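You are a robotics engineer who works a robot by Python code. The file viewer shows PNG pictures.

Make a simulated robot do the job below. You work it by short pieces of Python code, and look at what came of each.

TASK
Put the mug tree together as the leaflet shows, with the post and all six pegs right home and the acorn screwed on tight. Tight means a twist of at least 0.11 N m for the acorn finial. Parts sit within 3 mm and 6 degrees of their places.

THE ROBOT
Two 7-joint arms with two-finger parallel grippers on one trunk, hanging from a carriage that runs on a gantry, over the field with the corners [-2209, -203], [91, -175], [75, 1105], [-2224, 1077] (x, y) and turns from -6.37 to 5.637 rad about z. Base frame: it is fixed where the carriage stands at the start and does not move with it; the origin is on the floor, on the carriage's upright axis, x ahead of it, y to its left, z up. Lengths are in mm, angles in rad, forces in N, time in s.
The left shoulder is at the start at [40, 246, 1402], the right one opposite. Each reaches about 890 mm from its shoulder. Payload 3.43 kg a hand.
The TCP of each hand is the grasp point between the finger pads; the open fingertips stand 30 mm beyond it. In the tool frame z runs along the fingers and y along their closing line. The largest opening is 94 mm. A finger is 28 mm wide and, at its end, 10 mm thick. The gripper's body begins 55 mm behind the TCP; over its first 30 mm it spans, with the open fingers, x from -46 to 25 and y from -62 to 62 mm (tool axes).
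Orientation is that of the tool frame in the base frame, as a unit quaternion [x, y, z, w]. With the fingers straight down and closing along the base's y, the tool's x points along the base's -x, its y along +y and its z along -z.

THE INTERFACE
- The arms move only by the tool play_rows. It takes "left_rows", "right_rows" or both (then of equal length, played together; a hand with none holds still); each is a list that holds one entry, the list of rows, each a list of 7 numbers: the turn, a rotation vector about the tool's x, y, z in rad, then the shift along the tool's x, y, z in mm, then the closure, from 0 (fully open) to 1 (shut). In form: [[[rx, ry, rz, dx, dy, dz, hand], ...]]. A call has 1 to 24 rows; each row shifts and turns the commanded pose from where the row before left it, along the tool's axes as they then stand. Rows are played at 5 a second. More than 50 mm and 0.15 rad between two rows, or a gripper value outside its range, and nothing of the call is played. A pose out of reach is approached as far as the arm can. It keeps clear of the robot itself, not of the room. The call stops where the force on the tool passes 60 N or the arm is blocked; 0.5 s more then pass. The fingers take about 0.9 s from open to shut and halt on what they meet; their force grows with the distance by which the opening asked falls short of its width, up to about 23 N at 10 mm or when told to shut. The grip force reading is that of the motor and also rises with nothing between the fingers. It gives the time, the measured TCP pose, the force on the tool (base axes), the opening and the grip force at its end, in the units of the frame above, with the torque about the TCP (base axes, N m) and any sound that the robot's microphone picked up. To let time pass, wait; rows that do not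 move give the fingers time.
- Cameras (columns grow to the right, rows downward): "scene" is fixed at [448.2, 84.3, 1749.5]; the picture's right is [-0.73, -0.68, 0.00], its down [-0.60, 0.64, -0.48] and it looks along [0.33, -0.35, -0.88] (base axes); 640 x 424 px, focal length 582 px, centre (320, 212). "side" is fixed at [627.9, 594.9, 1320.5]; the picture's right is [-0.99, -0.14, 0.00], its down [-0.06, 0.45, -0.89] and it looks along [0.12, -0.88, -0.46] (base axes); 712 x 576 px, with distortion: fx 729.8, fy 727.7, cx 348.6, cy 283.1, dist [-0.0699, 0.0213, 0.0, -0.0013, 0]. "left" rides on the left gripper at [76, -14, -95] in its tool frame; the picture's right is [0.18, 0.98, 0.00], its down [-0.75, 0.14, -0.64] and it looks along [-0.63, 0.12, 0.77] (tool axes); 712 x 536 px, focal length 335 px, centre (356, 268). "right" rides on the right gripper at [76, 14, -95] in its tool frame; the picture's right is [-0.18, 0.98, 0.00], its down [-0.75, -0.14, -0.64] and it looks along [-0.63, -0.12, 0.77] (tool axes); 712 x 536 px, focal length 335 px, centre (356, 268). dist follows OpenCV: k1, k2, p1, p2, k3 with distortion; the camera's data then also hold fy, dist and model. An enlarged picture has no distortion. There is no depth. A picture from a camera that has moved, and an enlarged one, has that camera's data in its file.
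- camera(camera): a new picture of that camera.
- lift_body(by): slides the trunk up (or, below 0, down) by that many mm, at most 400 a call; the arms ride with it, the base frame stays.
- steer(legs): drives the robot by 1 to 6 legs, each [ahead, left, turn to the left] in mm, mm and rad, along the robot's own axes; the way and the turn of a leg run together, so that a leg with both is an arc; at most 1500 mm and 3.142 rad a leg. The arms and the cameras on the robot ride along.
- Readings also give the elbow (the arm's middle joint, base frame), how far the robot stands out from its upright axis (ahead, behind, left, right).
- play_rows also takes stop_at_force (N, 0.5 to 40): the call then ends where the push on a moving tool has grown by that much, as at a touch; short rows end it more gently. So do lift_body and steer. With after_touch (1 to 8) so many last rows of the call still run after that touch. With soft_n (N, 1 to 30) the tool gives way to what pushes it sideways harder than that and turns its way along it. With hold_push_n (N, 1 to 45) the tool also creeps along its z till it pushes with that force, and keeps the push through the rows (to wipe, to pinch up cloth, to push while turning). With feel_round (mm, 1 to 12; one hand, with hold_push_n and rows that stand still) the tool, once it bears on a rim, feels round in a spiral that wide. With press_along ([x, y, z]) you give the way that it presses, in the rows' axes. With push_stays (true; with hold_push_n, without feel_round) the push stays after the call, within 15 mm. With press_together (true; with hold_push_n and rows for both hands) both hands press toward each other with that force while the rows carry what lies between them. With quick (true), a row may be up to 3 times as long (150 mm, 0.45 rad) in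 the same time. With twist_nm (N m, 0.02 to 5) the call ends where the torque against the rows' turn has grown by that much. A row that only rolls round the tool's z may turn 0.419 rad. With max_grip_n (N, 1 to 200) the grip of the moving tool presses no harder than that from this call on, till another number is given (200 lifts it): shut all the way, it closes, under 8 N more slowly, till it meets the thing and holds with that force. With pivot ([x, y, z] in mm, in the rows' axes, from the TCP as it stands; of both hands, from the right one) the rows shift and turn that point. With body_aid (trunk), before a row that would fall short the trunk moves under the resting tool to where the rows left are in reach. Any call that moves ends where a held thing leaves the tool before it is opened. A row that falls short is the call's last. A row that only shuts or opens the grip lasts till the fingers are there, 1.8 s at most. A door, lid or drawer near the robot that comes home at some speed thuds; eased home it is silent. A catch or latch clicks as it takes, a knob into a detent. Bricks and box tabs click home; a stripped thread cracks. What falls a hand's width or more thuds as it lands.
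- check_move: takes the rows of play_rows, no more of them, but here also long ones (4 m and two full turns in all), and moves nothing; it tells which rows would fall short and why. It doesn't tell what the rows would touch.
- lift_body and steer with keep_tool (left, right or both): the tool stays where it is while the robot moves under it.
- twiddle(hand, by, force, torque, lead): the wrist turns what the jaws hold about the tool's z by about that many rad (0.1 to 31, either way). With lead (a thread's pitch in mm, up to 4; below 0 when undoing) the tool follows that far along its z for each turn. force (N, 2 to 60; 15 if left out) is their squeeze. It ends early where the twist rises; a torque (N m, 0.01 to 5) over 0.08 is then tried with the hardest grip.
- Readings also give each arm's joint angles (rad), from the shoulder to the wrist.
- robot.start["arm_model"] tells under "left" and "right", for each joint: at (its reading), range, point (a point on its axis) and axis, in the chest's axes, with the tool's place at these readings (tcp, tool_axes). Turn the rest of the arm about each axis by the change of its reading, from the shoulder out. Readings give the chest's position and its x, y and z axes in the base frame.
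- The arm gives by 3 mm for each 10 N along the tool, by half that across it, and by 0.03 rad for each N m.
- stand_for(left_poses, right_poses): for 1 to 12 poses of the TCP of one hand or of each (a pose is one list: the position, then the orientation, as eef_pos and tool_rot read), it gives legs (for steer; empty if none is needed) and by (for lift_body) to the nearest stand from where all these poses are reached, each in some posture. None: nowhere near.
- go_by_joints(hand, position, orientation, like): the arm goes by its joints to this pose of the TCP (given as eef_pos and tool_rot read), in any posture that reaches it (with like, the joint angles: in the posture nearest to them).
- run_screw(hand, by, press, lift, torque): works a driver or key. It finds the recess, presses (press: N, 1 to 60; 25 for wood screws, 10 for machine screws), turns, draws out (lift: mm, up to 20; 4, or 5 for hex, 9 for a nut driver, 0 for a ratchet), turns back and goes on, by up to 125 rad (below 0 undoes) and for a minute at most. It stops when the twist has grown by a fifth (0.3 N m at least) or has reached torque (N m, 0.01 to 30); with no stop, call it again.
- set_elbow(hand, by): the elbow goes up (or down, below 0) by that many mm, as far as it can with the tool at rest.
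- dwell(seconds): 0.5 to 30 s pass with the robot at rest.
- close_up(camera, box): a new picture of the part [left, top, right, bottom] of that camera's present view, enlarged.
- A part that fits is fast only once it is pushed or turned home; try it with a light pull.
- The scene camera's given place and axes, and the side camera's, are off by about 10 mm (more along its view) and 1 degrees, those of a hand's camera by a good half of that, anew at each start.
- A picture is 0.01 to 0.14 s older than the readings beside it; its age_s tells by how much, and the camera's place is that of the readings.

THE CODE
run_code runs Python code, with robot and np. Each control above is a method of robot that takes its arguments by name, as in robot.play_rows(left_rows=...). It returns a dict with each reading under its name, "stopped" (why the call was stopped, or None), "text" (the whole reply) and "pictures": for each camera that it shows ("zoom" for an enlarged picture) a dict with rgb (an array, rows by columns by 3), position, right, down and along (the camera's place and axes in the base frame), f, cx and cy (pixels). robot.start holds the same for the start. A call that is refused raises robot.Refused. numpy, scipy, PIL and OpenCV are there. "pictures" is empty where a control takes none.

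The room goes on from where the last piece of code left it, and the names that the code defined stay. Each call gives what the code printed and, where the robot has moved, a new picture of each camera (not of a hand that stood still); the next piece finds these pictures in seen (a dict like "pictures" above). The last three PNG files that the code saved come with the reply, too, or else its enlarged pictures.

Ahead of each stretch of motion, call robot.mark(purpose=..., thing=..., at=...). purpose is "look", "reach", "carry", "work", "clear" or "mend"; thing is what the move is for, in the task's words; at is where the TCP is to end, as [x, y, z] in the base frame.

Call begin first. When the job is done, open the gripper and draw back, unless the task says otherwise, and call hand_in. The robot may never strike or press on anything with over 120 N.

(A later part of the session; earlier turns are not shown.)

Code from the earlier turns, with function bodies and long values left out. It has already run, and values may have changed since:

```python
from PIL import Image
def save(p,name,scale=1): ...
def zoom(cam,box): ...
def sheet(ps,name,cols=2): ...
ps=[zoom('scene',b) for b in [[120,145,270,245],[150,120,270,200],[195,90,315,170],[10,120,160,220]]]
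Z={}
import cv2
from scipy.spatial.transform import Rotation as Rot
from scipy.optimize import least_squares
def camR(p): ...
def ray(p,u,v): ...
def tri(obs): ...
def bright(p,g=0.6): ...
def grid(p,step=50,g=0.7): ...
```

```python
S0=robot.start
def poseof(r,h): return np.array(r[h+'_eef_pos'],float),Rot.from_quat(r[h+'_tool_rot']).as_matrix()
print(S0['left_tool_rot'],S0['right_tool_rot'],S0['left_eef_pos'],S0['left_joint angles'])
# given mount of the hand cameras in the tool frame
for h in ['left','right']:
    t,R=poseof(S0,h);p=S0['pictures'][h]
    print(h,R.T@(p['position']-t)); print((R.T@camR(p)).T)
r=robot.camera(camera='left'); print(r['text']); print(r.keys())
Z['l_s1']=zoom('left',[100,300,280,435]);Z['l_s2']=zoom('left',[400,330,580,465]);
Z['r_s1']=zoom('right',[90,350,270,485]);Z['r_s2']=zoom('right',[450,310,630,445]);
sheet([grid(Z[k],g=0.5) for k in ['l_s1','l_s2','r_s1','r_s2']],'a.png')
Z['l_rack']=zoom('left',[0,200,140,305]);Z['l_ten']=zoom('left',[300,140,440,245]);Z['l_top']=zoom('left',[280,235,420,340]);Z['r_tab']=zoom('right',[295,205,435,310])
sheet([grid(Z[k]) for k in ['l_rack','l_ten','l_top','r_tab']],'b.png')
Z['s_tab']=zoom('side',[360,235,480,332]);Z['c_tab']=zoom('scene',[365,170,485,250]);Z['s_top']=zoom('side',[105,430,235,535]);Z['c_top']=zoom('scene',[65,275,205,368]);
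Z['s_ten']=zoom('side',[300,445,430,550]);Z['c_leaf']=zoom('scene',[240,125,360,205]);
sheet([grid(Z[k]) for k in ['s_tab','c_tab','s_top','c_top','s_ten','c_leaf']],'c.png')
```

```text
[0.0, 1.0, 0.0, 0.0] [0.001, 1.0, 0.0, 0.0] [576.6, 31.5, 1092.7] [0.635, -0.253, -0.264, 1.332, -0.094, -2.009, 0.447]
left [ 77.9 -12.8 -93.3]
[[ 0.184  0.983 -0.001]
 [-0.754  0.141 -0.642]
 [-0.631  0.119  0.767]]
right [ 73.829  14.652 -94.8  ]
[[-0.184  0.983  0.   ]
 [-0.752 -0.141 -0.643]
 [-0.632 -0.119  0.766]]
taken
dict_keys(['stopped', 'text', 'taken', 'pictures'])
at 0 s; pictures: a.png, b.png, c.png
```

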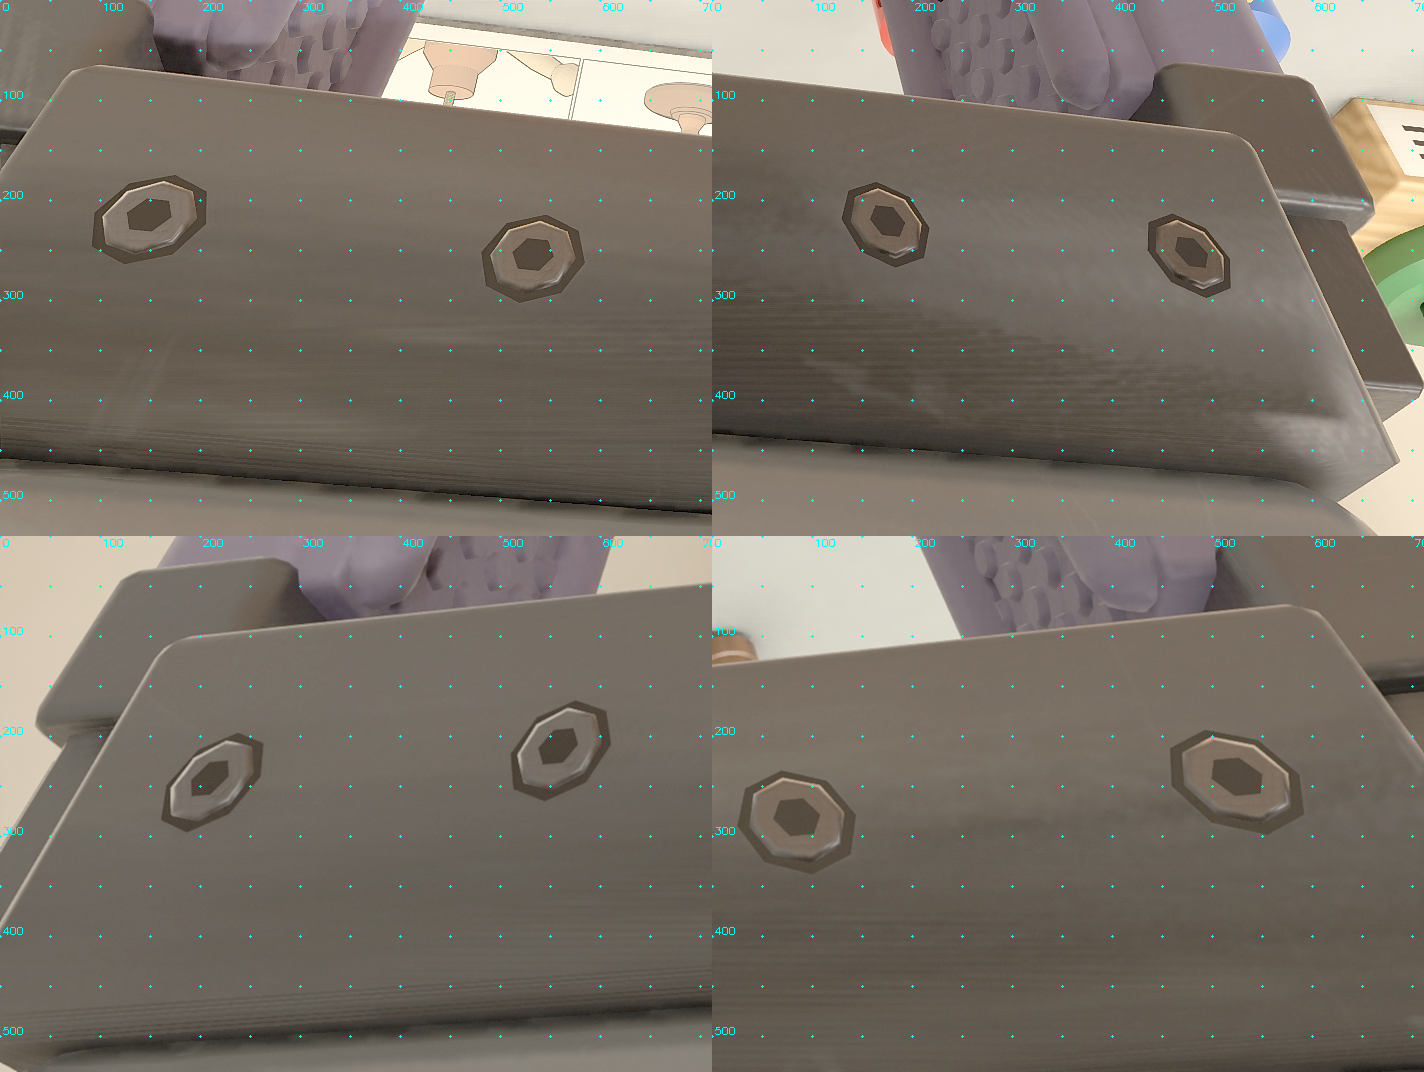

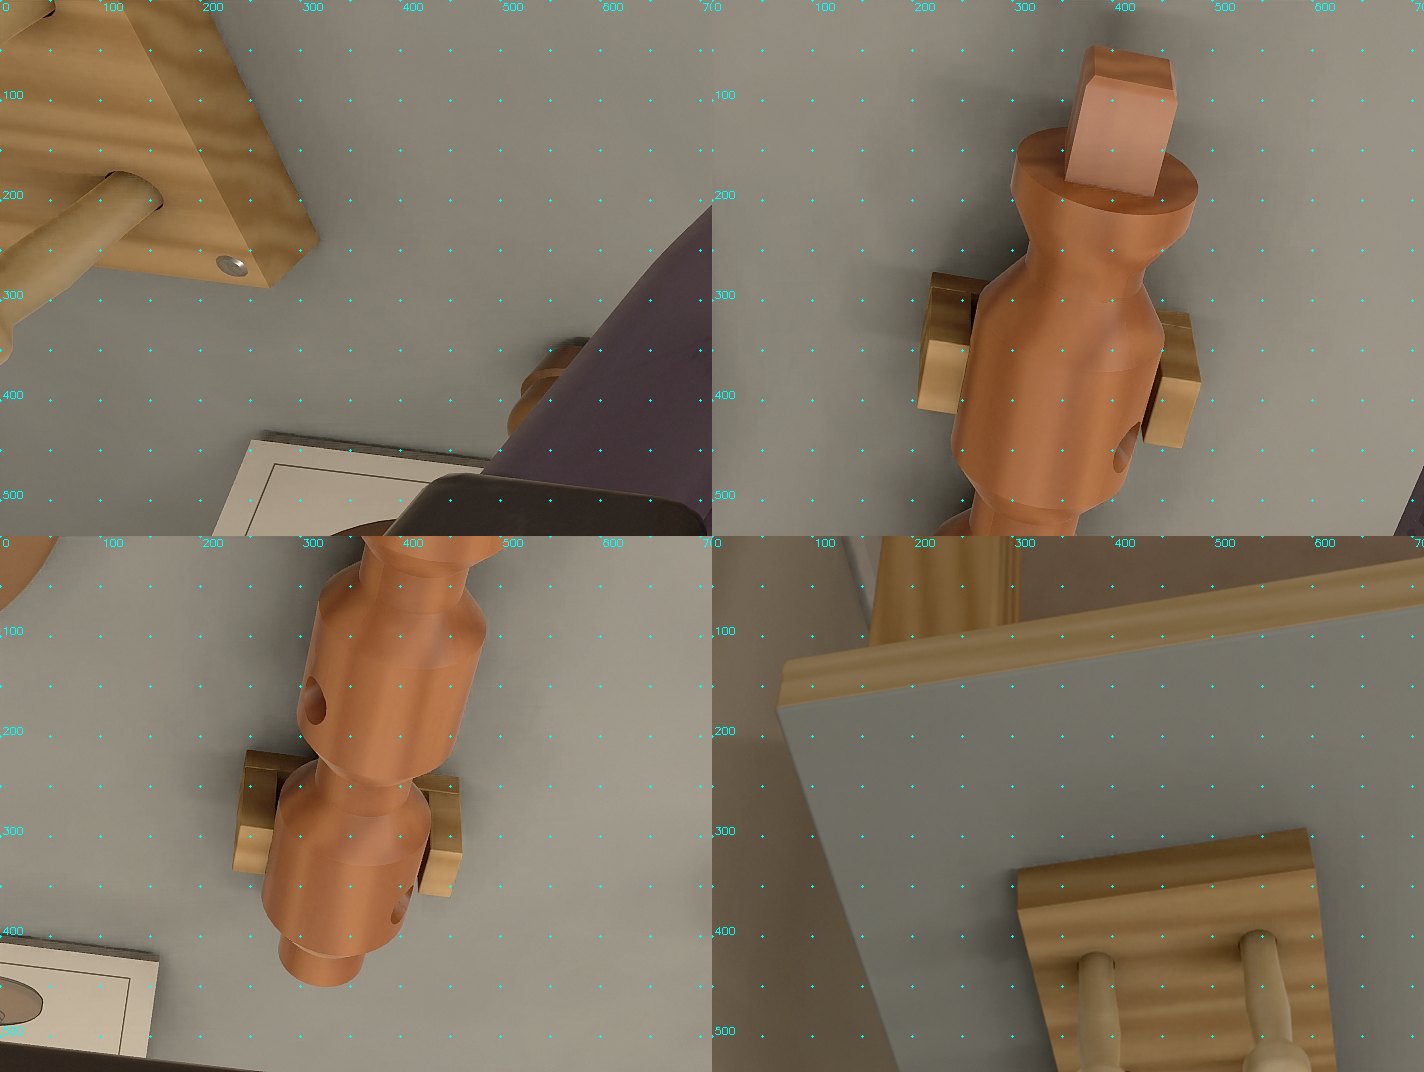

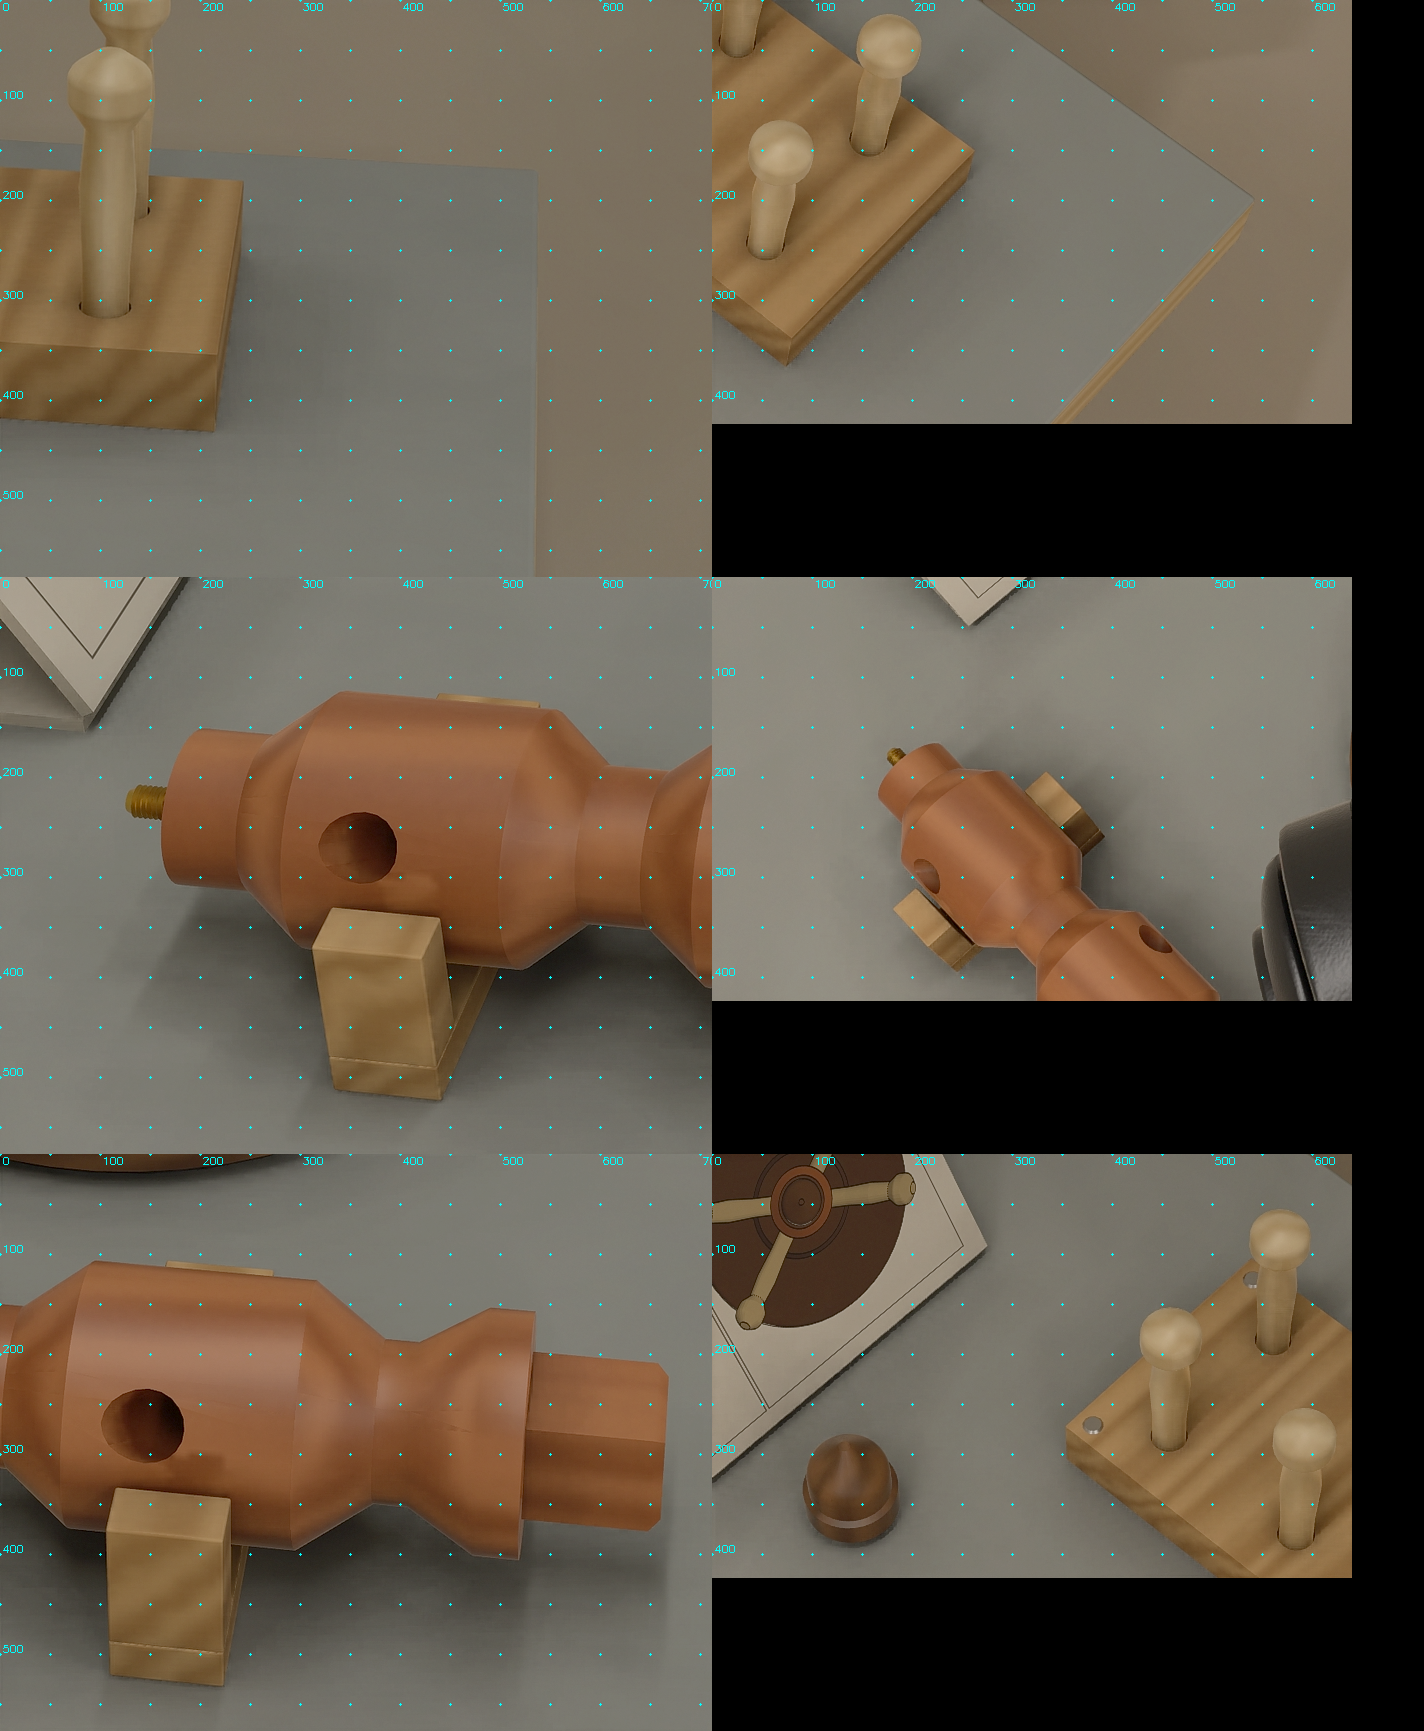

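```python
NOM={'left':(np.array([76,-14.3,-95.]),None),'right':(np.array([76,14.3,-95.]),None)}
def nomR(s):
    al=np.array([-0.6314,-s*0.119,0.7662]);al/=np.linalg.norm(al)
    ri=np.cross(al,[0,0,1.]);ri/=np.linalg.norm(ri)
    return np.array([ri,np.cross(al,ri),al]).T
NOM={'left':(np.array([76,-14.3,-95.]),nomR(-1)),'right':(np.array([76,14.3,-95.]),nomR(1))}
print(NOM['left'][1].T)
CN={'s':'side','c':'scene','l':'left','r':'right'}
ST={} # stations: (hand,id)->(t,R)
ST[('left',0)]=(np.array([575.3,31.3,1092.0]),np.array(S0['arm_model']['left']['tool_axes']).T)
ST[('right',0)]=(np.array([395.2,-384.3,1157.6]),np.array(S0['arm_model']['right']['tool_axes']).T)
for k,p in Z.items():
    p['cam']=CN[k[0]]; p['st']={'left':0,'right':0}
OBS={}
def add(name,*a):
    OBS.setdefault(name,[])
    for i in range(0,len(a),3): OBS[name].append((a[i],a[i+1],a[i+2]))
add('A','s_rack',80,385,'c_leaf',380.5,271,'l_rack',232,265,'r_rack',443,438)
add('B','s_rack',55,394,'c_leaf',354,273,'l_rack',269,288,'r_rack',461,446)
add('C','s_tab',217,354,'c_tab',79,337,'r_tab',603,332)
add('D','s_tab',243.5,181,'c_tab',262,150,'r_tab',306,374)
add('E','s_tab',214,432,'c_tab',74,366,'r_tab',594,291)
add('F','s_rack',57,454,'c_leaf',354,299,'l_rack',320,241)
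add('G','s_tab',535,170,'c_tab',543,200,'r_tab',65,173)
add('H','s_acorn',279,113,'c_leaf',251,92,'l_rack',274,464)
add('I','s_top',92.5,81,'c_top',266,21,'l_top',130,442)
add('J','s_acorn',302,117,'c_leaf',275,93,'l_rack',251,440)
add('K','s_top',93,137,'c_top',257,47,'l_top',159,426)
add('L','s_top',312,371,'c_top',181,331,'l_top',450,361)
add('M','s_top',423,382,'c_top',215,366,'l_top',462,317)
add('N','s_top',332,331,'c_top',204,312,'l_top',419,357)
add('O','s_top',438,116,'c_top',334,195,'l_top',232,334)
add('P','s_top',540,125,'c_top',368,228,'l_top',238,289)
add('Q','s_ten',106,375,'l_ten',470,447,'c_post',341,404)
add('R','s_ten',224,387,'l_ten',488,380)
add('S','s_ten',167,107,'l_ten',205,407)
add('T','s_ten',274,116,'l_ten',216,339)
add('hlow','s_ten',142.5,271.5,'l_ten',415,447,'c_post',369,378)
add('htop','s_top',358,270.5,'c_top',215,299,'l_top',402,369)
add('hmid','c_top',444,361,'l_top',315,164,'r_post',523,380)
add('t1','s_ten',527,277,'l_ten',442,196)
add('t2','s_ten',534,198,'l_ten',353,180,'r_post',693,114)
LEVEL=[['B','C','D'],['E','F','G'],['H','I'],['J','K'],['L','M','N','O','P','Q','R','S','T']]
# tool-fixed observations: (pic,u,v,hand,func(g)->tool point,sigma_px)
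TOBS=[]
# g: 0 sx,1 y1,2 y2,3 sz | 4 tipx,5 tipy,6 tipz | 7 fsx,8 fsy,9 fsz | 10 oy 11 oz
G0=np.array([25,44,22,-65, 13,47,29, 8,72,-45, 54,29.]);GS=np.array([1,10,10,10, 0.7,0.7,0.7, 3,8,10, 2,1.])
def mk(sx,sy,i,j,k): return lambda g: np.array([sx*g[i],sy*g[j],g[k]])
for pic,u,v,h,sy,j in [('l_s1',149,215,'left',-1,1),('l_s1',533,255,'left',-1,2),('l_s2',175.5,221,'left',1,2),('l_s2',479.5,252,'left',1,1),('r_s1',210,242.5,'right',-1,1),('r_s1',558,210,'right',-1,2),('r_s2',84.5,281,'right',1,2),('r_s2',525,241,'right',1,1)]:
    TOBS.append((pic,u,v,h,mk(1,sy,0,j,3),1.5))
for pic,u,v,h,sx,sy in [('l_f1',488,47,'left',1,-1),('l_f1',496,218,'left',-1,-1),('l_f2',225,41,'left',1,1),('l_f2',162,184,'left',-1,1),('r_f1',469,42,'right',1,-1),('r_f1',531,187,'right',-1,-1),('r_f2',136,38,'right',1,1),('r_f2',127,215,'right',-1,1)]:
    TOBS.append((pic,u,v,h,mk(sx,sy,4,5,6),3.5))
TOBS+= [('s_fing',313,122,'left',mk(-1,1,7,8,9),1.5),('s_fing',407,126,'left',mk(1,1,7,8,9),1.5),('c_fing',524,254,'right',mk(-1,1,7,8,9),1.5),('c_fing',575,289,'right',mk(1,1,7,8,9),1.5),
        ('s_fing',309,530,'left',mk(0,1,7,10,11),3),('c_fing',443,372,'right',mk(0,1,7,10,11),3)]
CAMS=['scene','side','left','right']
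FIX={c:(np.array(S0['pictures'][c]['position'],float),camR(S0['pictures'][c])) for c in ['scene','side']}
CAL={c:np.zeros(6) for c in CAMS}; DST={}; PTS={}; GG=G0.copy()
def stpose(h,i,dst=None):
    dst=DST if dst is None else dst
    t,R=ST[(h,i)]; d=dst.get((h,i))
    if d is None: return t,R
    return t+d[:3],Rot.from_rotvec(d[3:]).as_matrix()@R
def mount(c,cal=None):
    d=(CAL if cal is None else cal)[c]; t,R=(FIX if c in FIX else NOM)[c]
    return t+R@d[:3],R@Rot.from_rotvec(d[3:]).as_matrix()
def campose(p,cal=None,dst=None):
    c=p['cam']; t,R=mount(c,cal)
    if c in FIX: return t,R
    T,Q=stpose(c,p['st'][c],dst); return T+Q@t,Q@R
def prj(p,X,pose=None):
    t,R=campose(p) if pose is None else pose
    q=(np.asarray(X,float)-t)@R
    return np.stack([p['cx']+p['f']*q[...,0]/q[...,2],p['cy']+p['f']*q[...,1]/q[...,2]],-1)
def ray(p,u,v):
    t,R=campose(p); d=R@np.array([(u-p['cx'])/p['f'],(v-p['cy'])/p['f'],1]); return t,d/np.linalg.norm(d)
def onz(p,u,v,z):
    o,d=ray(p,u,v); return o+d*(z-o[2])/d[2]
EXTRA=[]
def BA(verbose=True):
    global GG,COV
    names=[n for n in OBS if len(OBS[n])>=2]; sts=sorted({(Z[k]['cam'],Z[k]['st'][Z[k]['cam']]) for n in names for k,_,_ in OBS[n] if Z[k]['cam'] in NOM}|{(o[3],Z[o[0]]['st'][o[3]]) for o in TOBS})
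    for n in names:
        if n not in PTS: PTS[n]=tri([(Z[k],u,v) for k,u,v in OBS[n]])[0]
    x0=np.concatenate([CAL[c] for c in CAMS]+[DST.get(s,np.zeros(6)) for s in sts]+[GG]+[PTS[n] for n in names])
    def un(x):
        cal={c:x[6*i:6*i+6] for i,c in enumerate(CAMS)};o=24
        dst={s:x[o+6*i:o+6*i+6] for i,s in enumerate(sts)};o+=6*len(sts)
        g=x[o:o+len(G0)];o+=len(G0)
        return cal,dst,g,{n:x[o+3*i:o+3*i+3] for i,n in enumerate(names)}
    def res(x,show=False):
        cal,dst,g,pts=un(x);r=[];cache={}
        def cp(k):
            p=Z[k];key=(p['cam'],p['st'].get(p['cam']))
            if key not in cache: cache[key]=campose(p,cal,dst)
            return cache[key]
        for n in names:
            es=[]
            for k,u,v in OBS[n]:
                e=prj(Z[k],pts[n],cp(k))-[u,v];r.append(e/1.2);es.append((k,np.round(e,1).tolist()))
            if show: print(n,np.round(pts[n],1),[e for e in es if max(map(abs,e[1]))>1.5])
        for k,u,v,h,fn,s in TOBS:
            T,Q=stpose(h,Z[k]['st'][h],dst);e=prj(Z[k],T+Q@fn(g),cp(k))-[u,v];r.append(e/s)
            if show and np.abs(e).max()>s: print(k,np.round(e,1))
        for c in CAMS:
            r.append(cal[c]/(np.array([7,7,12,.012,.012,.012]) if c in FIX else np.array([4,4,6,.007,.007,.007])))
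        for s in sts: r.append(dst[s]/np.array([.6,.6,.6,.001,.001,.001]))
        r.append((g-G0)/GS)
        for L in LEVEL:
            z=np.array([pts[n][2] for n in L]);r.append((z-z.mean())/0.3)
        for fn in EXTRA: r.append(np.atleast_1d(fn(pts)))
        return np.concatenate(r)
    s=least_squares(res,x0,x_scale='jac',loss='soft_l1',f_scale=2)
    cal,dst,GG,pts=un(s.x);CAL.update(cal);DST.update(dst);PTS.update(pts)
    sd=un(np.sqrt(np.diag(np.linalg.inv(s.jac.T@s.jac))))
    if verbose:
        res(s.x,True)
    for c in CAMS: print(c,CAL[c][:3],np.degrees(CAL[c][3:]),'sd',sd[0][c][:3],np.degrees(sd[0][c][3:]))
    print('g',GG,'cost',s.cost,len(s.fun)-len(s.x),'sd A',sd[3]['A'],'sd L',sd[3]['L']); 
    if verbose: print({k:np.round(v,3).tolist() for k,v in DST.items()})
BA()
```

```text
[[ 0.185  0.983 -0.   ]
 [-0.753  0.142 -0.643]
 [-0.631  0.119  0.766]]
A [ 861.5 -348.7  821.5] []
B [ 868.  -341.7  821.6] []
C [ 688.3 -343.8  821.7] []
D [ 689.4 -443.5  821.6] []
E [ 688.4 -344.1  799.5] []
F [ 869.1 -342.6  799.4] [('s_rack', [-1.6, 0.4]), ('c_leaf', [0.7, 3.2])]
G [ 610.8 -508.3  799.3] [('s_tab', [1.8, 0.1]), ('c_tab', [-1.8, -0.8])]
H [ 956.4 -377.9  811. ] []
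I [956.7  24.5 811.1] []
J [ 953.2 -387.   805.2] [('c_leaf', [0.1, -1.7])]
K [953.6  33.5 804.9] []
L [871.8 118.  833.8] []
M [851.9 117.5 833.7] [('c_top', [1.5, 2.8])]
N [871.7 108.2 833.9] []
O [872.6  50.2 833.8] []
P [853.   49.5 833.7] [('c_top', [1.8, 0.9])]
Q [721.5 116.1 833.9] []
R [701.5 115.6 833.7] []
S [722.3  48.5 833.8] []
T [702.5  48.  833.8] []
hlow [717.9 100.6 843.3] []
htop [868.1 102.3 843.1] []
hmid [794.2  62.3 840.4] [('l_top', [-1.9, -0.2])]
t1 [652.6  90.7 841.5] []
t2 [652.9  70.6 841.1] []
r_f2 [ 0.1 -7.3]
scene [9.137 0.476 0.238] [ 0.776  0.007 -0.299] sd [2.748 2.506 2.121] [0.141 0.172 0.077]
side [ 1.066 -1.937 -7.966] [ 0.141 -0.003 -0.074] sd [1.321 1.44  3.013] [0.075 0.095 0.087]
left [ 6.392 -1.723 -9.791] [-1.06   0.444 -0.166] sd [0.229 0.629 0.914] [0.142 0.107 0.066]
right [-3.123 -0.076 -1.454] [ 0.528  0.129 -0.577] sd [0.238 0.602 0.871] [0.133 0.095 0.059]
g [ 24.499  39.094  21.453 -64.514  13.678  47.497  28.882   7.57   62.644 -49.1    56.09   29.462] cost 39.299242262348116 134 sd A [1.688 1.026 1.57 ] sd L [1.61  1.246 1.415]
{('left', 0): [-0.003, -0.039, 0.208, 0.0, -0.0, 0.0], ('right', 0): [0.055, 0.067, -0.228, -0.0, 0.0, -0.0]}
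at 0 s; pictures: none, as the robot has not moved
```

```python
def unit(v): v=np.asarray(v,float); return v/np.linalg.norm(v)
def sr(p,u,v,a0,ax):
    o,d=ray(p,u,v); n=unit(np.cross(d,ax)); r=(o-a0)@n
    s=np.linalg.lstsq(np.array([ax,-d]).T,o-a0,rcond=None)[0][0]; return round(float(s),1),round(float(r),1)
stud=tri([(Z['s_top'],128,224),(Z['c_top'],182,178)]);print('stud',stud)
a0=np.array([652.7,80.7,831.2]);ax=unit(stud[0]-a0);print(ax)
for k,pp in [('s_ten',[(658,209),(668,222),(535,158),(490,153),(420,188),(385,185),(318,126),(96,107),(22,152),(647,377),(519,406),(474,401),(405,351),(372,348),(295,396),(68,373),(5,315)]),
             ('s_top',[(200,152),(272,158),(341,114),(557,133),(608,188),(668,193),(180,307),(243,312),(303,370),(525,392),(590,346),(650,352),(140,208),(140,241)]),
             ('s_post',[(281,291),(368,299),(392,323),(266,398),(358,407),(387,386),(253,311)]),
             ('l_ten',[(304,150),(486,188),(266,305),(239,445),(452,335)]),('l_top',[(319,67),(297,170),(486,95),(452,215),(262,358),(431,275),(279,413)]),
             ('c_top',[(167,215),(228,168),(284,195),(369,278),(190,283),(428,335),(507,415)])]:
    print(k,[sr(Z[k],u,v,a0,ax) for u,v in pp])
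for n in ['hlow','hmid','htop']:
    d=PTS[n]-a0;s=d@ax;q=d-s*ax;print(n,s,np.linalg.norm(q),np.degrees(np.arctan2(q[2],q[1])))
print('mort inner',tri([(Z['s_mort'],303,212),(Z['c_base'],315,188)]),tri([(Z['s_mort'],297,189),(Z['c_base'],317,180)]))
print(tri([(Z['s_mort'],191,313),(Z['c_base'],265,210),(Z['l_base'],361,383)]), tri([(Z['s_mort'],406,371),(Z['l_base'],380,326)]))
pg=[]
for s,c,r in [((188,94),(254,56),None),((371,103),(347,124),(240,453)),((555,113),(444,194),(212,335)),((155,162),(177,124),None),((346,173),(271,195),(404,435)),((539,183),(368,269),(388,314))]:
    print(tri([(Z['s_rack'],*s),(Z['c_rack'],*c)]+([(Z['r_rack'],*r)] if r else [])))
print('acorn',tri([(Z['s_acorn'],336,205),(Z['c_acorn'],302,178)]))
Z['c_mort']=zoom('scene',[222,280,282,320]);Z['c_mort'].update(cam='scene',st={'left':0,'right':0})
Z['l_mort']=zoom('left',[205,185,285,245]);Z['l_mort'].update(cam='left',st={'left':0,'right':0})
Z['s_h1']=zoom('side',[305,478,345,510]);Z['s_h1'].update(cam='side',st={'left':0,'right':0})
Z['s_h2']=zoom('side',[215,455,295,520]);Z['s_h2'].update(cam='side',st={'left':0,'right':0})
sheet([grid(Z[k],g=0.55) for k in ['c_mort','l_mort','s_h1','s_h2']],'a.png')
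```

```text
stud (array([919.815,  83.979, 830.578]), [1.0, 1.0])
[ 1.     0.012 -0.002]
s_ten [(-21.8, 14.0), (-23.7, 12.0), (0.3, 20.9), (8.3, 21.0), (20.2, 14.0), (26.4, 14.0), (39.1, 23.1), (79.2, 23.0), (91.8, 14.1), (-21.6, -14.2), (0.2, -21.0), (8.0, -20.9), (20.7, -13.7), (26.5, -13.7), (39.3, -22.9), (79.6, -22.7), (91.9, -14.0)]
s_top [(256.6, 14.2), (242.7, 14.3), (230.7, 23.3), (189.4, 23.2), (178.6, 14.3), (167.3, 14.4), (255.6, -13.5), (243.6, -13.3), (230.5, -22.4), (188.7, -22.5), (178.0, -13.5), (166.9, -13.6), (266.4, 3.3), (265.3, -2.5)]
s_post [(155.6, 22.9), (116.1, 22.7), (104.3, 13.4), (156.2, -22.9), (115.2, -23.0), (103.6, -13.2), (167.2, 13.2)]
l_ten [(0.6, 21.1), (-0.7, -20.9), (41.0, 22.7), (82.2, 22.5), (37.2, -22.5)]
l_top [(116.8, 22.7), (154.4, 23.1), (112.8, -22.8), (157.3, -22.8), (234.1, 22.5), (182.2, -21.7), (258.5, 13.6)]
c_top [(258.7, -12.1), (256.7, 13.6), (233.6, 20.9), (187.1, 22.1), (232.3, -21.9), (155.8, 23.0), (114.1, 23.4)]
hlow 65.37140716558388 22.68654025668716 32.541491807261
hmid 141.21092054897605 22.283850039253974 154.61302623543182
htop 215.66044286638322 22.624278112796016 33.17832540475472
mort inner (array([ 758.322, -101.455,  832.854]), [0.3, 0.3]) (array([ 759.589, -104.07 ,  833.817]), [0.0, 0.0])
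(array([765.719, -81.486, 833.703]), [0.5, 0.4, 0.3]) (array([743.548, -75.002, 833.707]), [0.3, 0.3])
(array([ 836.527, -415.445,  894.581]), [1.5, 1.5])
(array([ 777.099, -420.014,  890.02 ]), [3.9, 1.4, 3.4])
(array([ 717.358, -420.778,  890.191]), [3.6, 1.1, 3.2])
(array([ 836.117, -359.736,  894.938]), [1.3, 1.3])
(array([ 776.877, -364.723,  889.771]), [3.6, 1.6, 3.1])
(array([ 716.831, -365.071,  890.21 ]), [3.6, 1.7, 2.9])
acorn (array([ 909.941, -275.689,  840.95 ]), [0.2, 0.2])
at 0 s; pictures: a.png
```

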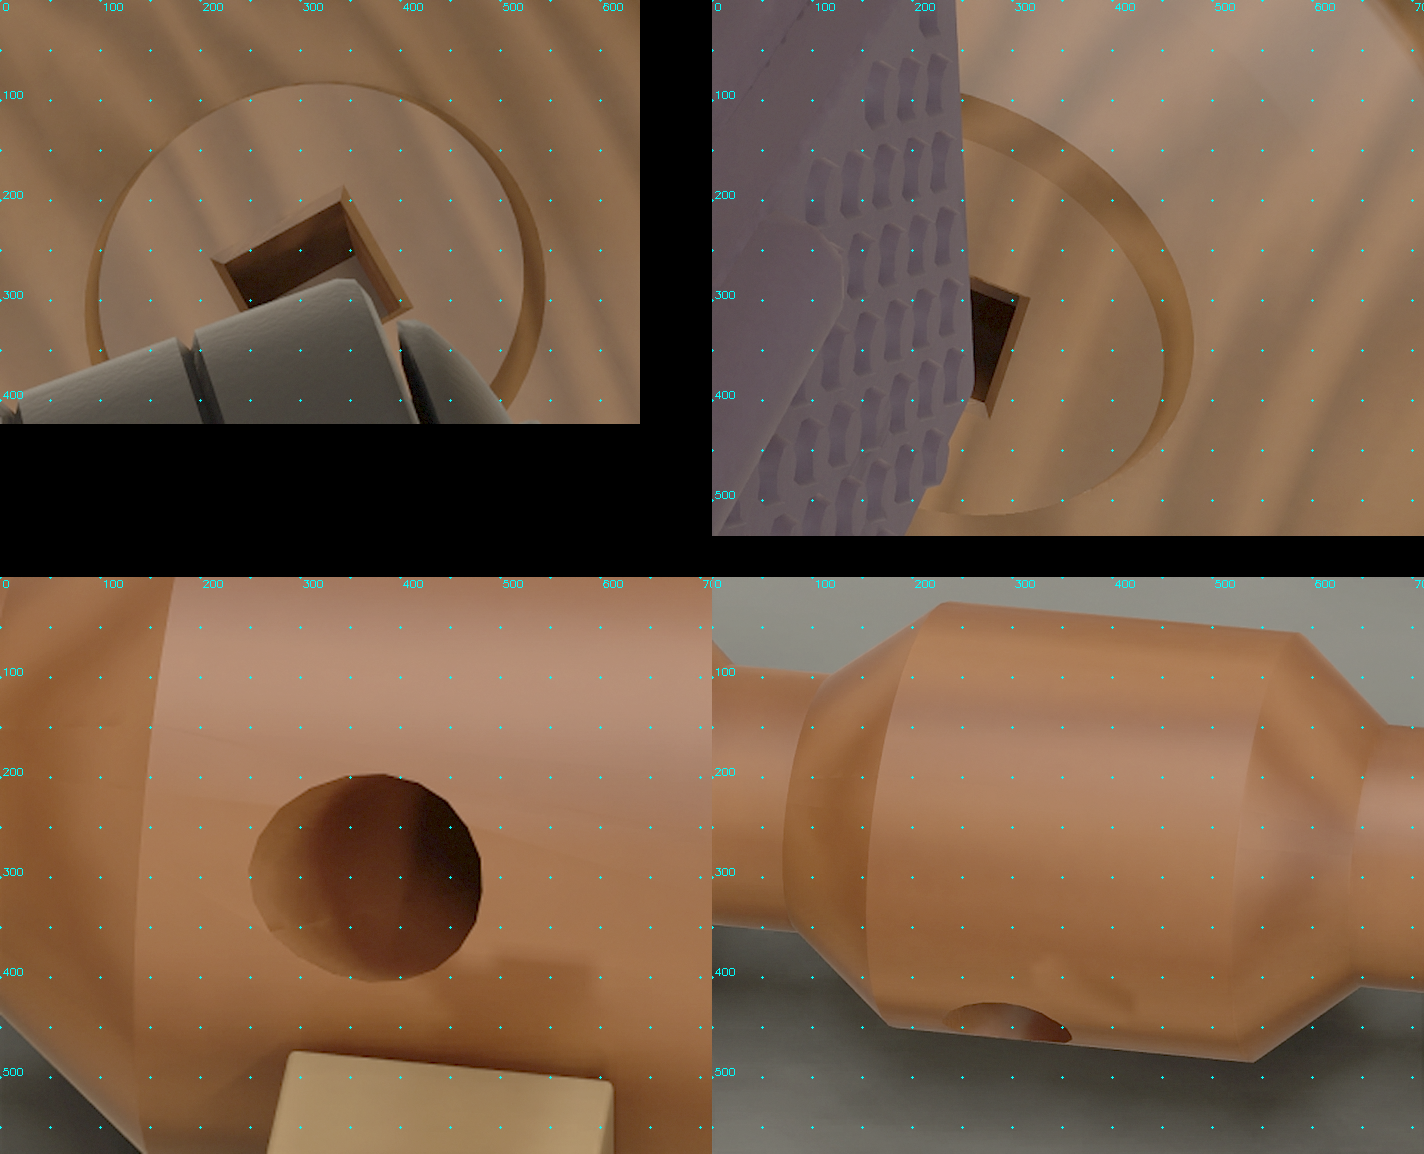

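```python
CUR={'left':0,'right':0}
def zm(name,cam,box):
    p=zoom(cam,box);p.update(cam=cam,st=dict(CUR));Z[name]=p;return p
zm('s_lt',"side",[70,95,190,192]);zm('c_lt','scene',[170,0,276,70])
zm('c_p7','scene',[155,125,275,205]);zm('c_p8','scene',[200,95,312,170]);zm('s_p7','side',[110,225,245,335])
zm('s_pegs','side',[280,220,370,293])
sheet([grid(Z[k]) for k in ['s_lt','c_lt','s_pegs','s_acorn']],'a.png')
a0=np.array([652.7,80.8,831.0]);ax=unit([1,0.0125,0])
def oncyl(p,u,v,a0,ax,r):
    o,d=ray(p,u,v);w=o-a0;w=w-(w@ax)*ax;e=d-(d@ax)*ax
    A,B,C=e@e,2*w@e,w@w-r*r;t=(-B-np.sqrt(max(B*B-4*A*C,0)))/2/A;return o+t*d
for k,pp in [('s_h1',[(249,300),(482,303),(372,197),(385,405)]),('s_top',[(319,271),(397,271),(362,235),(362,306)]),('s_h2',[(232,443),(359,462),(290,425)]),('c_top',[(427,350),(461,371)]),('l_top',[(312,140),(318,189),(304,162),(326,168)])]:
    for u,v in pp:
        d=oncyl(Z[k],u,v,a0,ax,23)-a0;s=d@ax;q=d-s*ax;print(k,round(s,2),round(np.degrees(np.arctan2(q[2],q[1])),1))
zm_=833.7
print([onz(Z['c_mort'],u,v,zm_) for u,v in [(209,258),(344,185),(414,307)]])
print([onz(Z['s_mort'],u,v,zm_) for u,v in [(191,313),(297,189),(506,248),(406,371)]])
print([onz(Z['l_mort'],u,v,zm_) for u,v in [(278,419),(318,297)]])
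print('inner',tri([(Z['s_mort'],303,212),(Z['c_mort'],340,201)]),tri([(Z['l_mort'],273,403),(Z['c_mort'],223,264)]),tri([(Z['s_mort'],489,260),(Z['c_mort'],400,307)]))
```

```text
s_h1 72.55 31.4
s_h1 58.2 34.2
s_h1 65.53 48.2
s_h1 63.82 17.1
s_top 222.61 31.3
s_top 208.38 34.5
s_top 215.65 48.4
s_top 214.45 17.4
s_h2 147.21 -23.8
s_h2 133.4 -29.3
s_h2 140.0 -10.7
c_top 147.13 146.6
c_top 136.08 169.3
l_top 134.29 160.4
l_top 145.84 141.7
l_top 144.62 166.9
l_top 137.06 138.4
[array([766.199, -81.263, 833.7  ]), array([ 759.624, -104.047,  833.7  ]), array([737.13 , -97.627, 833.7  ])]
[array([766.188, -81.858, 833.7  ]), array([ 759.653, -104.255,  833.7  ]), array([737.411, -97.12 , 833.7  ]), array([743.814, -75.352, 833.7  ])]
[array([766.348, -81.202, 833.7  ]), array([743.821, -74.872, 833.7  ])]
inner (array([ 758.615, -102.017,  832.536]), [0.1, 0.1]) (array([764.203, -82.14 , 832.869]), [0.1, 0.1]) (array([739.02 , -96.328, 832.667]), [0.0, 0.0])
at 0 s; pictures: a.png
```

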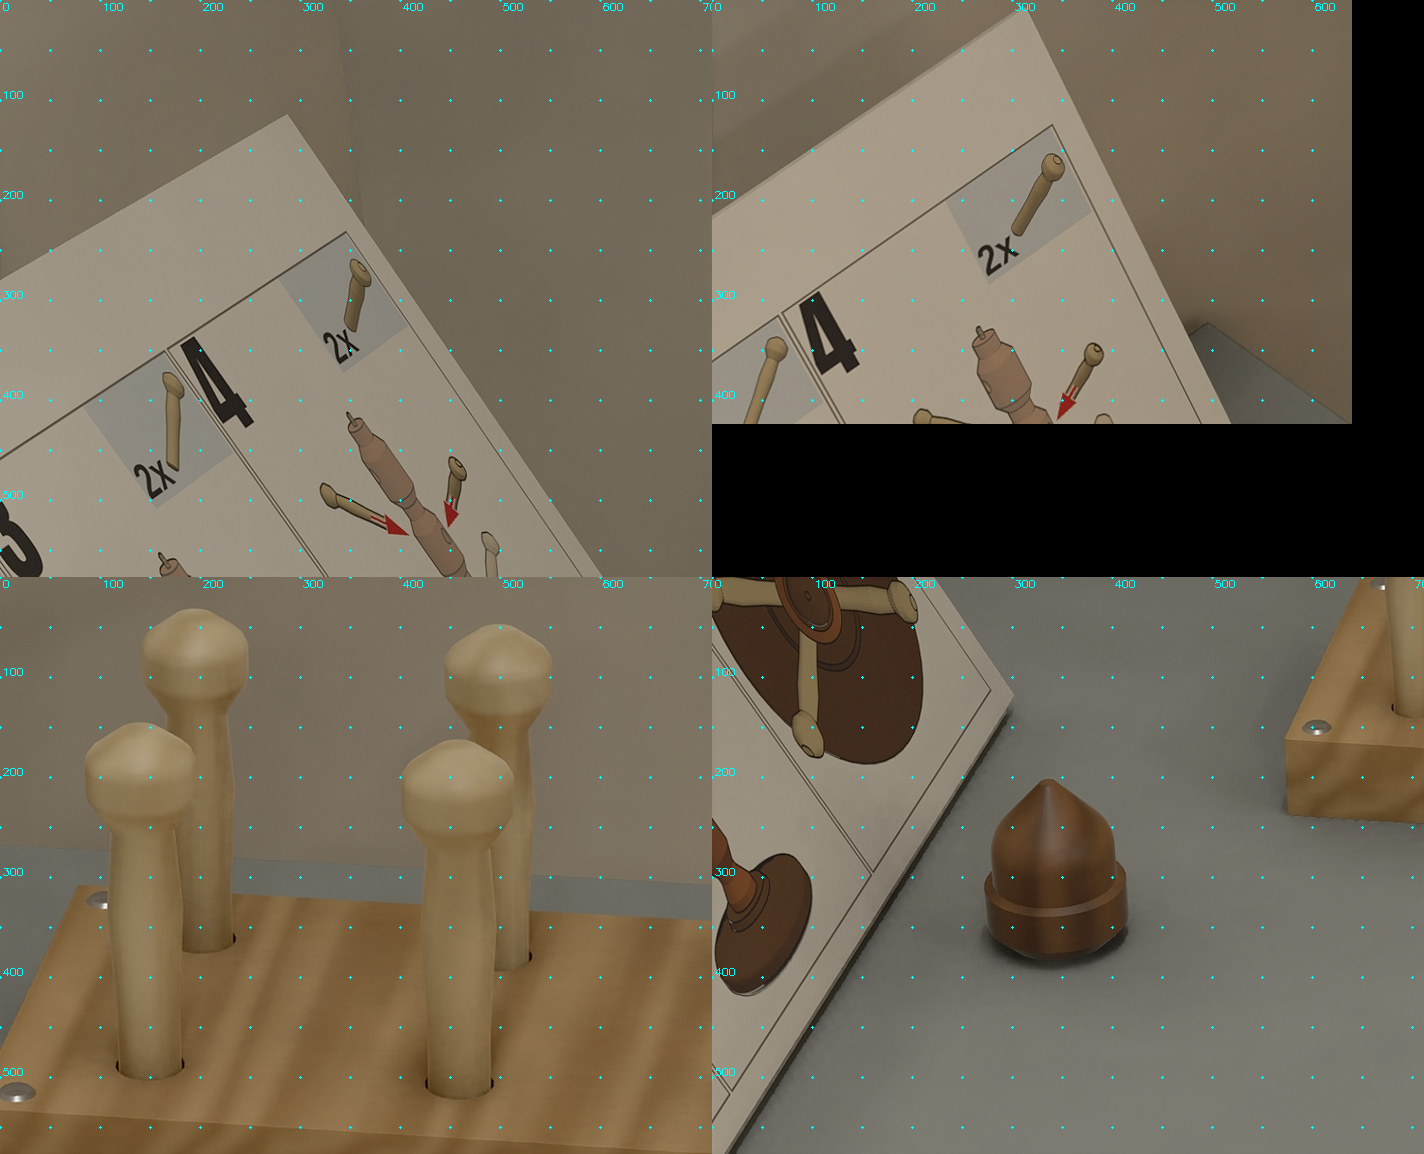

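```python
add('U','s_lt',346,232,'c_lt',340,124.5); add('V','s_lt',288,114.5,'c_lt',316,11)
add('m1','c_mort',209,258,'s_mort',191,313,'l_mort',278,419);add('m2','c_mort',344,185,'s_mort',297,189);add('m3','c_mort',414,307,'s_mort',506,248);add('m4','s_mort',406,371,'l_mort',318,297)
LEVEL.append(['m1','m2','m3','m4'])
BA(False);print({n:PTS[n] for n in ['U','V','m1','m2','m3','m4']})
ex=unit(PTS['H']-PTS['I']);ey=unit(PTS['U']-PTS['H']);print(ex@ey,np.linalg.norm(PTS['U']-PTS['H']))
def rect(p,x0,x1,y0,y1,sc):
    xs=np.arange(x0,x1,1/sc);ys=np.arange(y1,y0,-1/sc)
    X=PTS['I']+xs[None,:,None]*ex+ys[:,None,None]*ey
    uv=prj(p,X).astype(np.float32)-0.5
    return cv2.remap(np.asarray(p['rgb']).astype(np.uint8),uv[...,0],uv[...,1],cv2.INTER_CUBIC)
zm('c_p3','scene',[135,50,270,140])
sheet([grid(rect(Z['c_p7'],201,302,0,120,6)),grid(rect(Z['c_p8'],302,403,0,120,6)),grid(rect(Z['c_p3'],201,302,110,230,6))],'a.png',cols=3)
# rack holes
for u,v in [(151,488),(460,507),(203,361),(499,380)]: print(onz(Z['s_pegs'],u,v,821.6))
for k,u,v in [('s_tab',105,306),('c_tab',53.5,244),('c_tab',156.5,140),('c_leaf',457,281),('c_leaf',561,186),('r_tab',384,430),('r_tab',546,408),('l_rack',134,192)]: print(k,onz(Z[k],u,v,821.6))
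b=onz(Z['s_pegs'],460,507,821.6)
print([sr(Z['s_pegs'],u,v,b,np.array([0,0,1.])) for u,v in [(428,505),(491,505),(426,440),(493,440),(420,360),(497,360),(425,275),(493,275),(403,235),(514,235),(402,200),(513,200),(445,166),(472,166),(458,162)]])
b=np.array([909.9,-275.7,799.5])
print([sr(Z['s_acorn'],u,v,b,np.array([0,0,1.])) for u,v in [(336,202),(290,245),(390,245),(280,275),(403,275),(273,303),(414,298),(275,345),(417,340),(300,370),(390,370)]])
```

```text
scene [7.349 1.353 0.296] [ 0.81   0.113 -0.314] sd [1.952 2.244 1.978] [0.131 0.13  0.073]
side [ 1.045 -1.446 -7.537] [ 0.157  0.014 -0.079] sd [1.283 1.276 2.421] [0.067 0.093 0.085]
left [ 6.387 -1.527 -9.93 ] [-1.003  0.448 -0.158] sd [0.214 0.579 0.864] [0.122 0.099 0.064]
right [-3.107  0.1   -1.588] [ 0.576  0.118 -0.58 ] sd [0.232 0.563 0.83 ] [0.122 0.093 0.058]
g [ 24.476  39.094  21.453 -64.686  13.68   47.534  28.844   7.563  63.251 -48.914  56.599  29.546] cost 42.57891926485467 146 sd A [1.531 1.01  1.51 ] sd L [1.383 1.148 1.33 ]
{'U': array([1087.386, -377.359, 1038.632]), 'V': array([1101.956, -385.899, 1065.076]), 'm1': array([765.797, -81.149, 833.955]), 'm2': array([ 759.327, -103.898,  833.741]), 'm3': array([737.15 , -97.444, 833.336]), 'm4': array([743.474, -74.916, 833.782])}
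-0.002812378772633644 262.9496955926215
[ 837.961 -363.572  821.6  ]
[ 777.894 -364.185  821.6  ]
[ 838.84  -420.116  821.6  ]
[ 778.645 -420.014  821.6  ]
s_tab [ 718.11  -365.338  821.6  ]
c_tab [ 717.916 -365.098  821.6  ]
c_tab [ 718.767 -421.499  821.6  ]
c_leaf [ 838.468 -364.147  821.6  ]
c_leaf [ 838.876 -419.999  821.6  ]
r_tab [ 719.201 -421.485  821.6  ]
r_tab [ 718.574 -365.384  821.6  ]
l_rack [ 838.503 -364.061  821.6  ]
[(0.5, -6.1), (0.4, 5.9), (14.4, -6.4), (14.3, 6.3), (31.3, -7.4), (31.2, 7.1), (49.0, -6.3), (48.9, 6.4), (57.2, -10.3), (57.1, 10.4), (64.4, -10.5), (64.3, 10.2), (71.2, -2.4), (71.2, 2.6), (72.0, 0.0)]
[(41.9, 0.5), (31.3, -11.1), (29.2, 12.5), (23.4, -14.1), (20.7, 15.1), (16.0, -16.3), (14.2, 17.4), (4.4, -16.7), (2.5, 17.4), (-3.3, -11.2), (-5.4, 10.4)]
at 0 s; pictures: a.png
```

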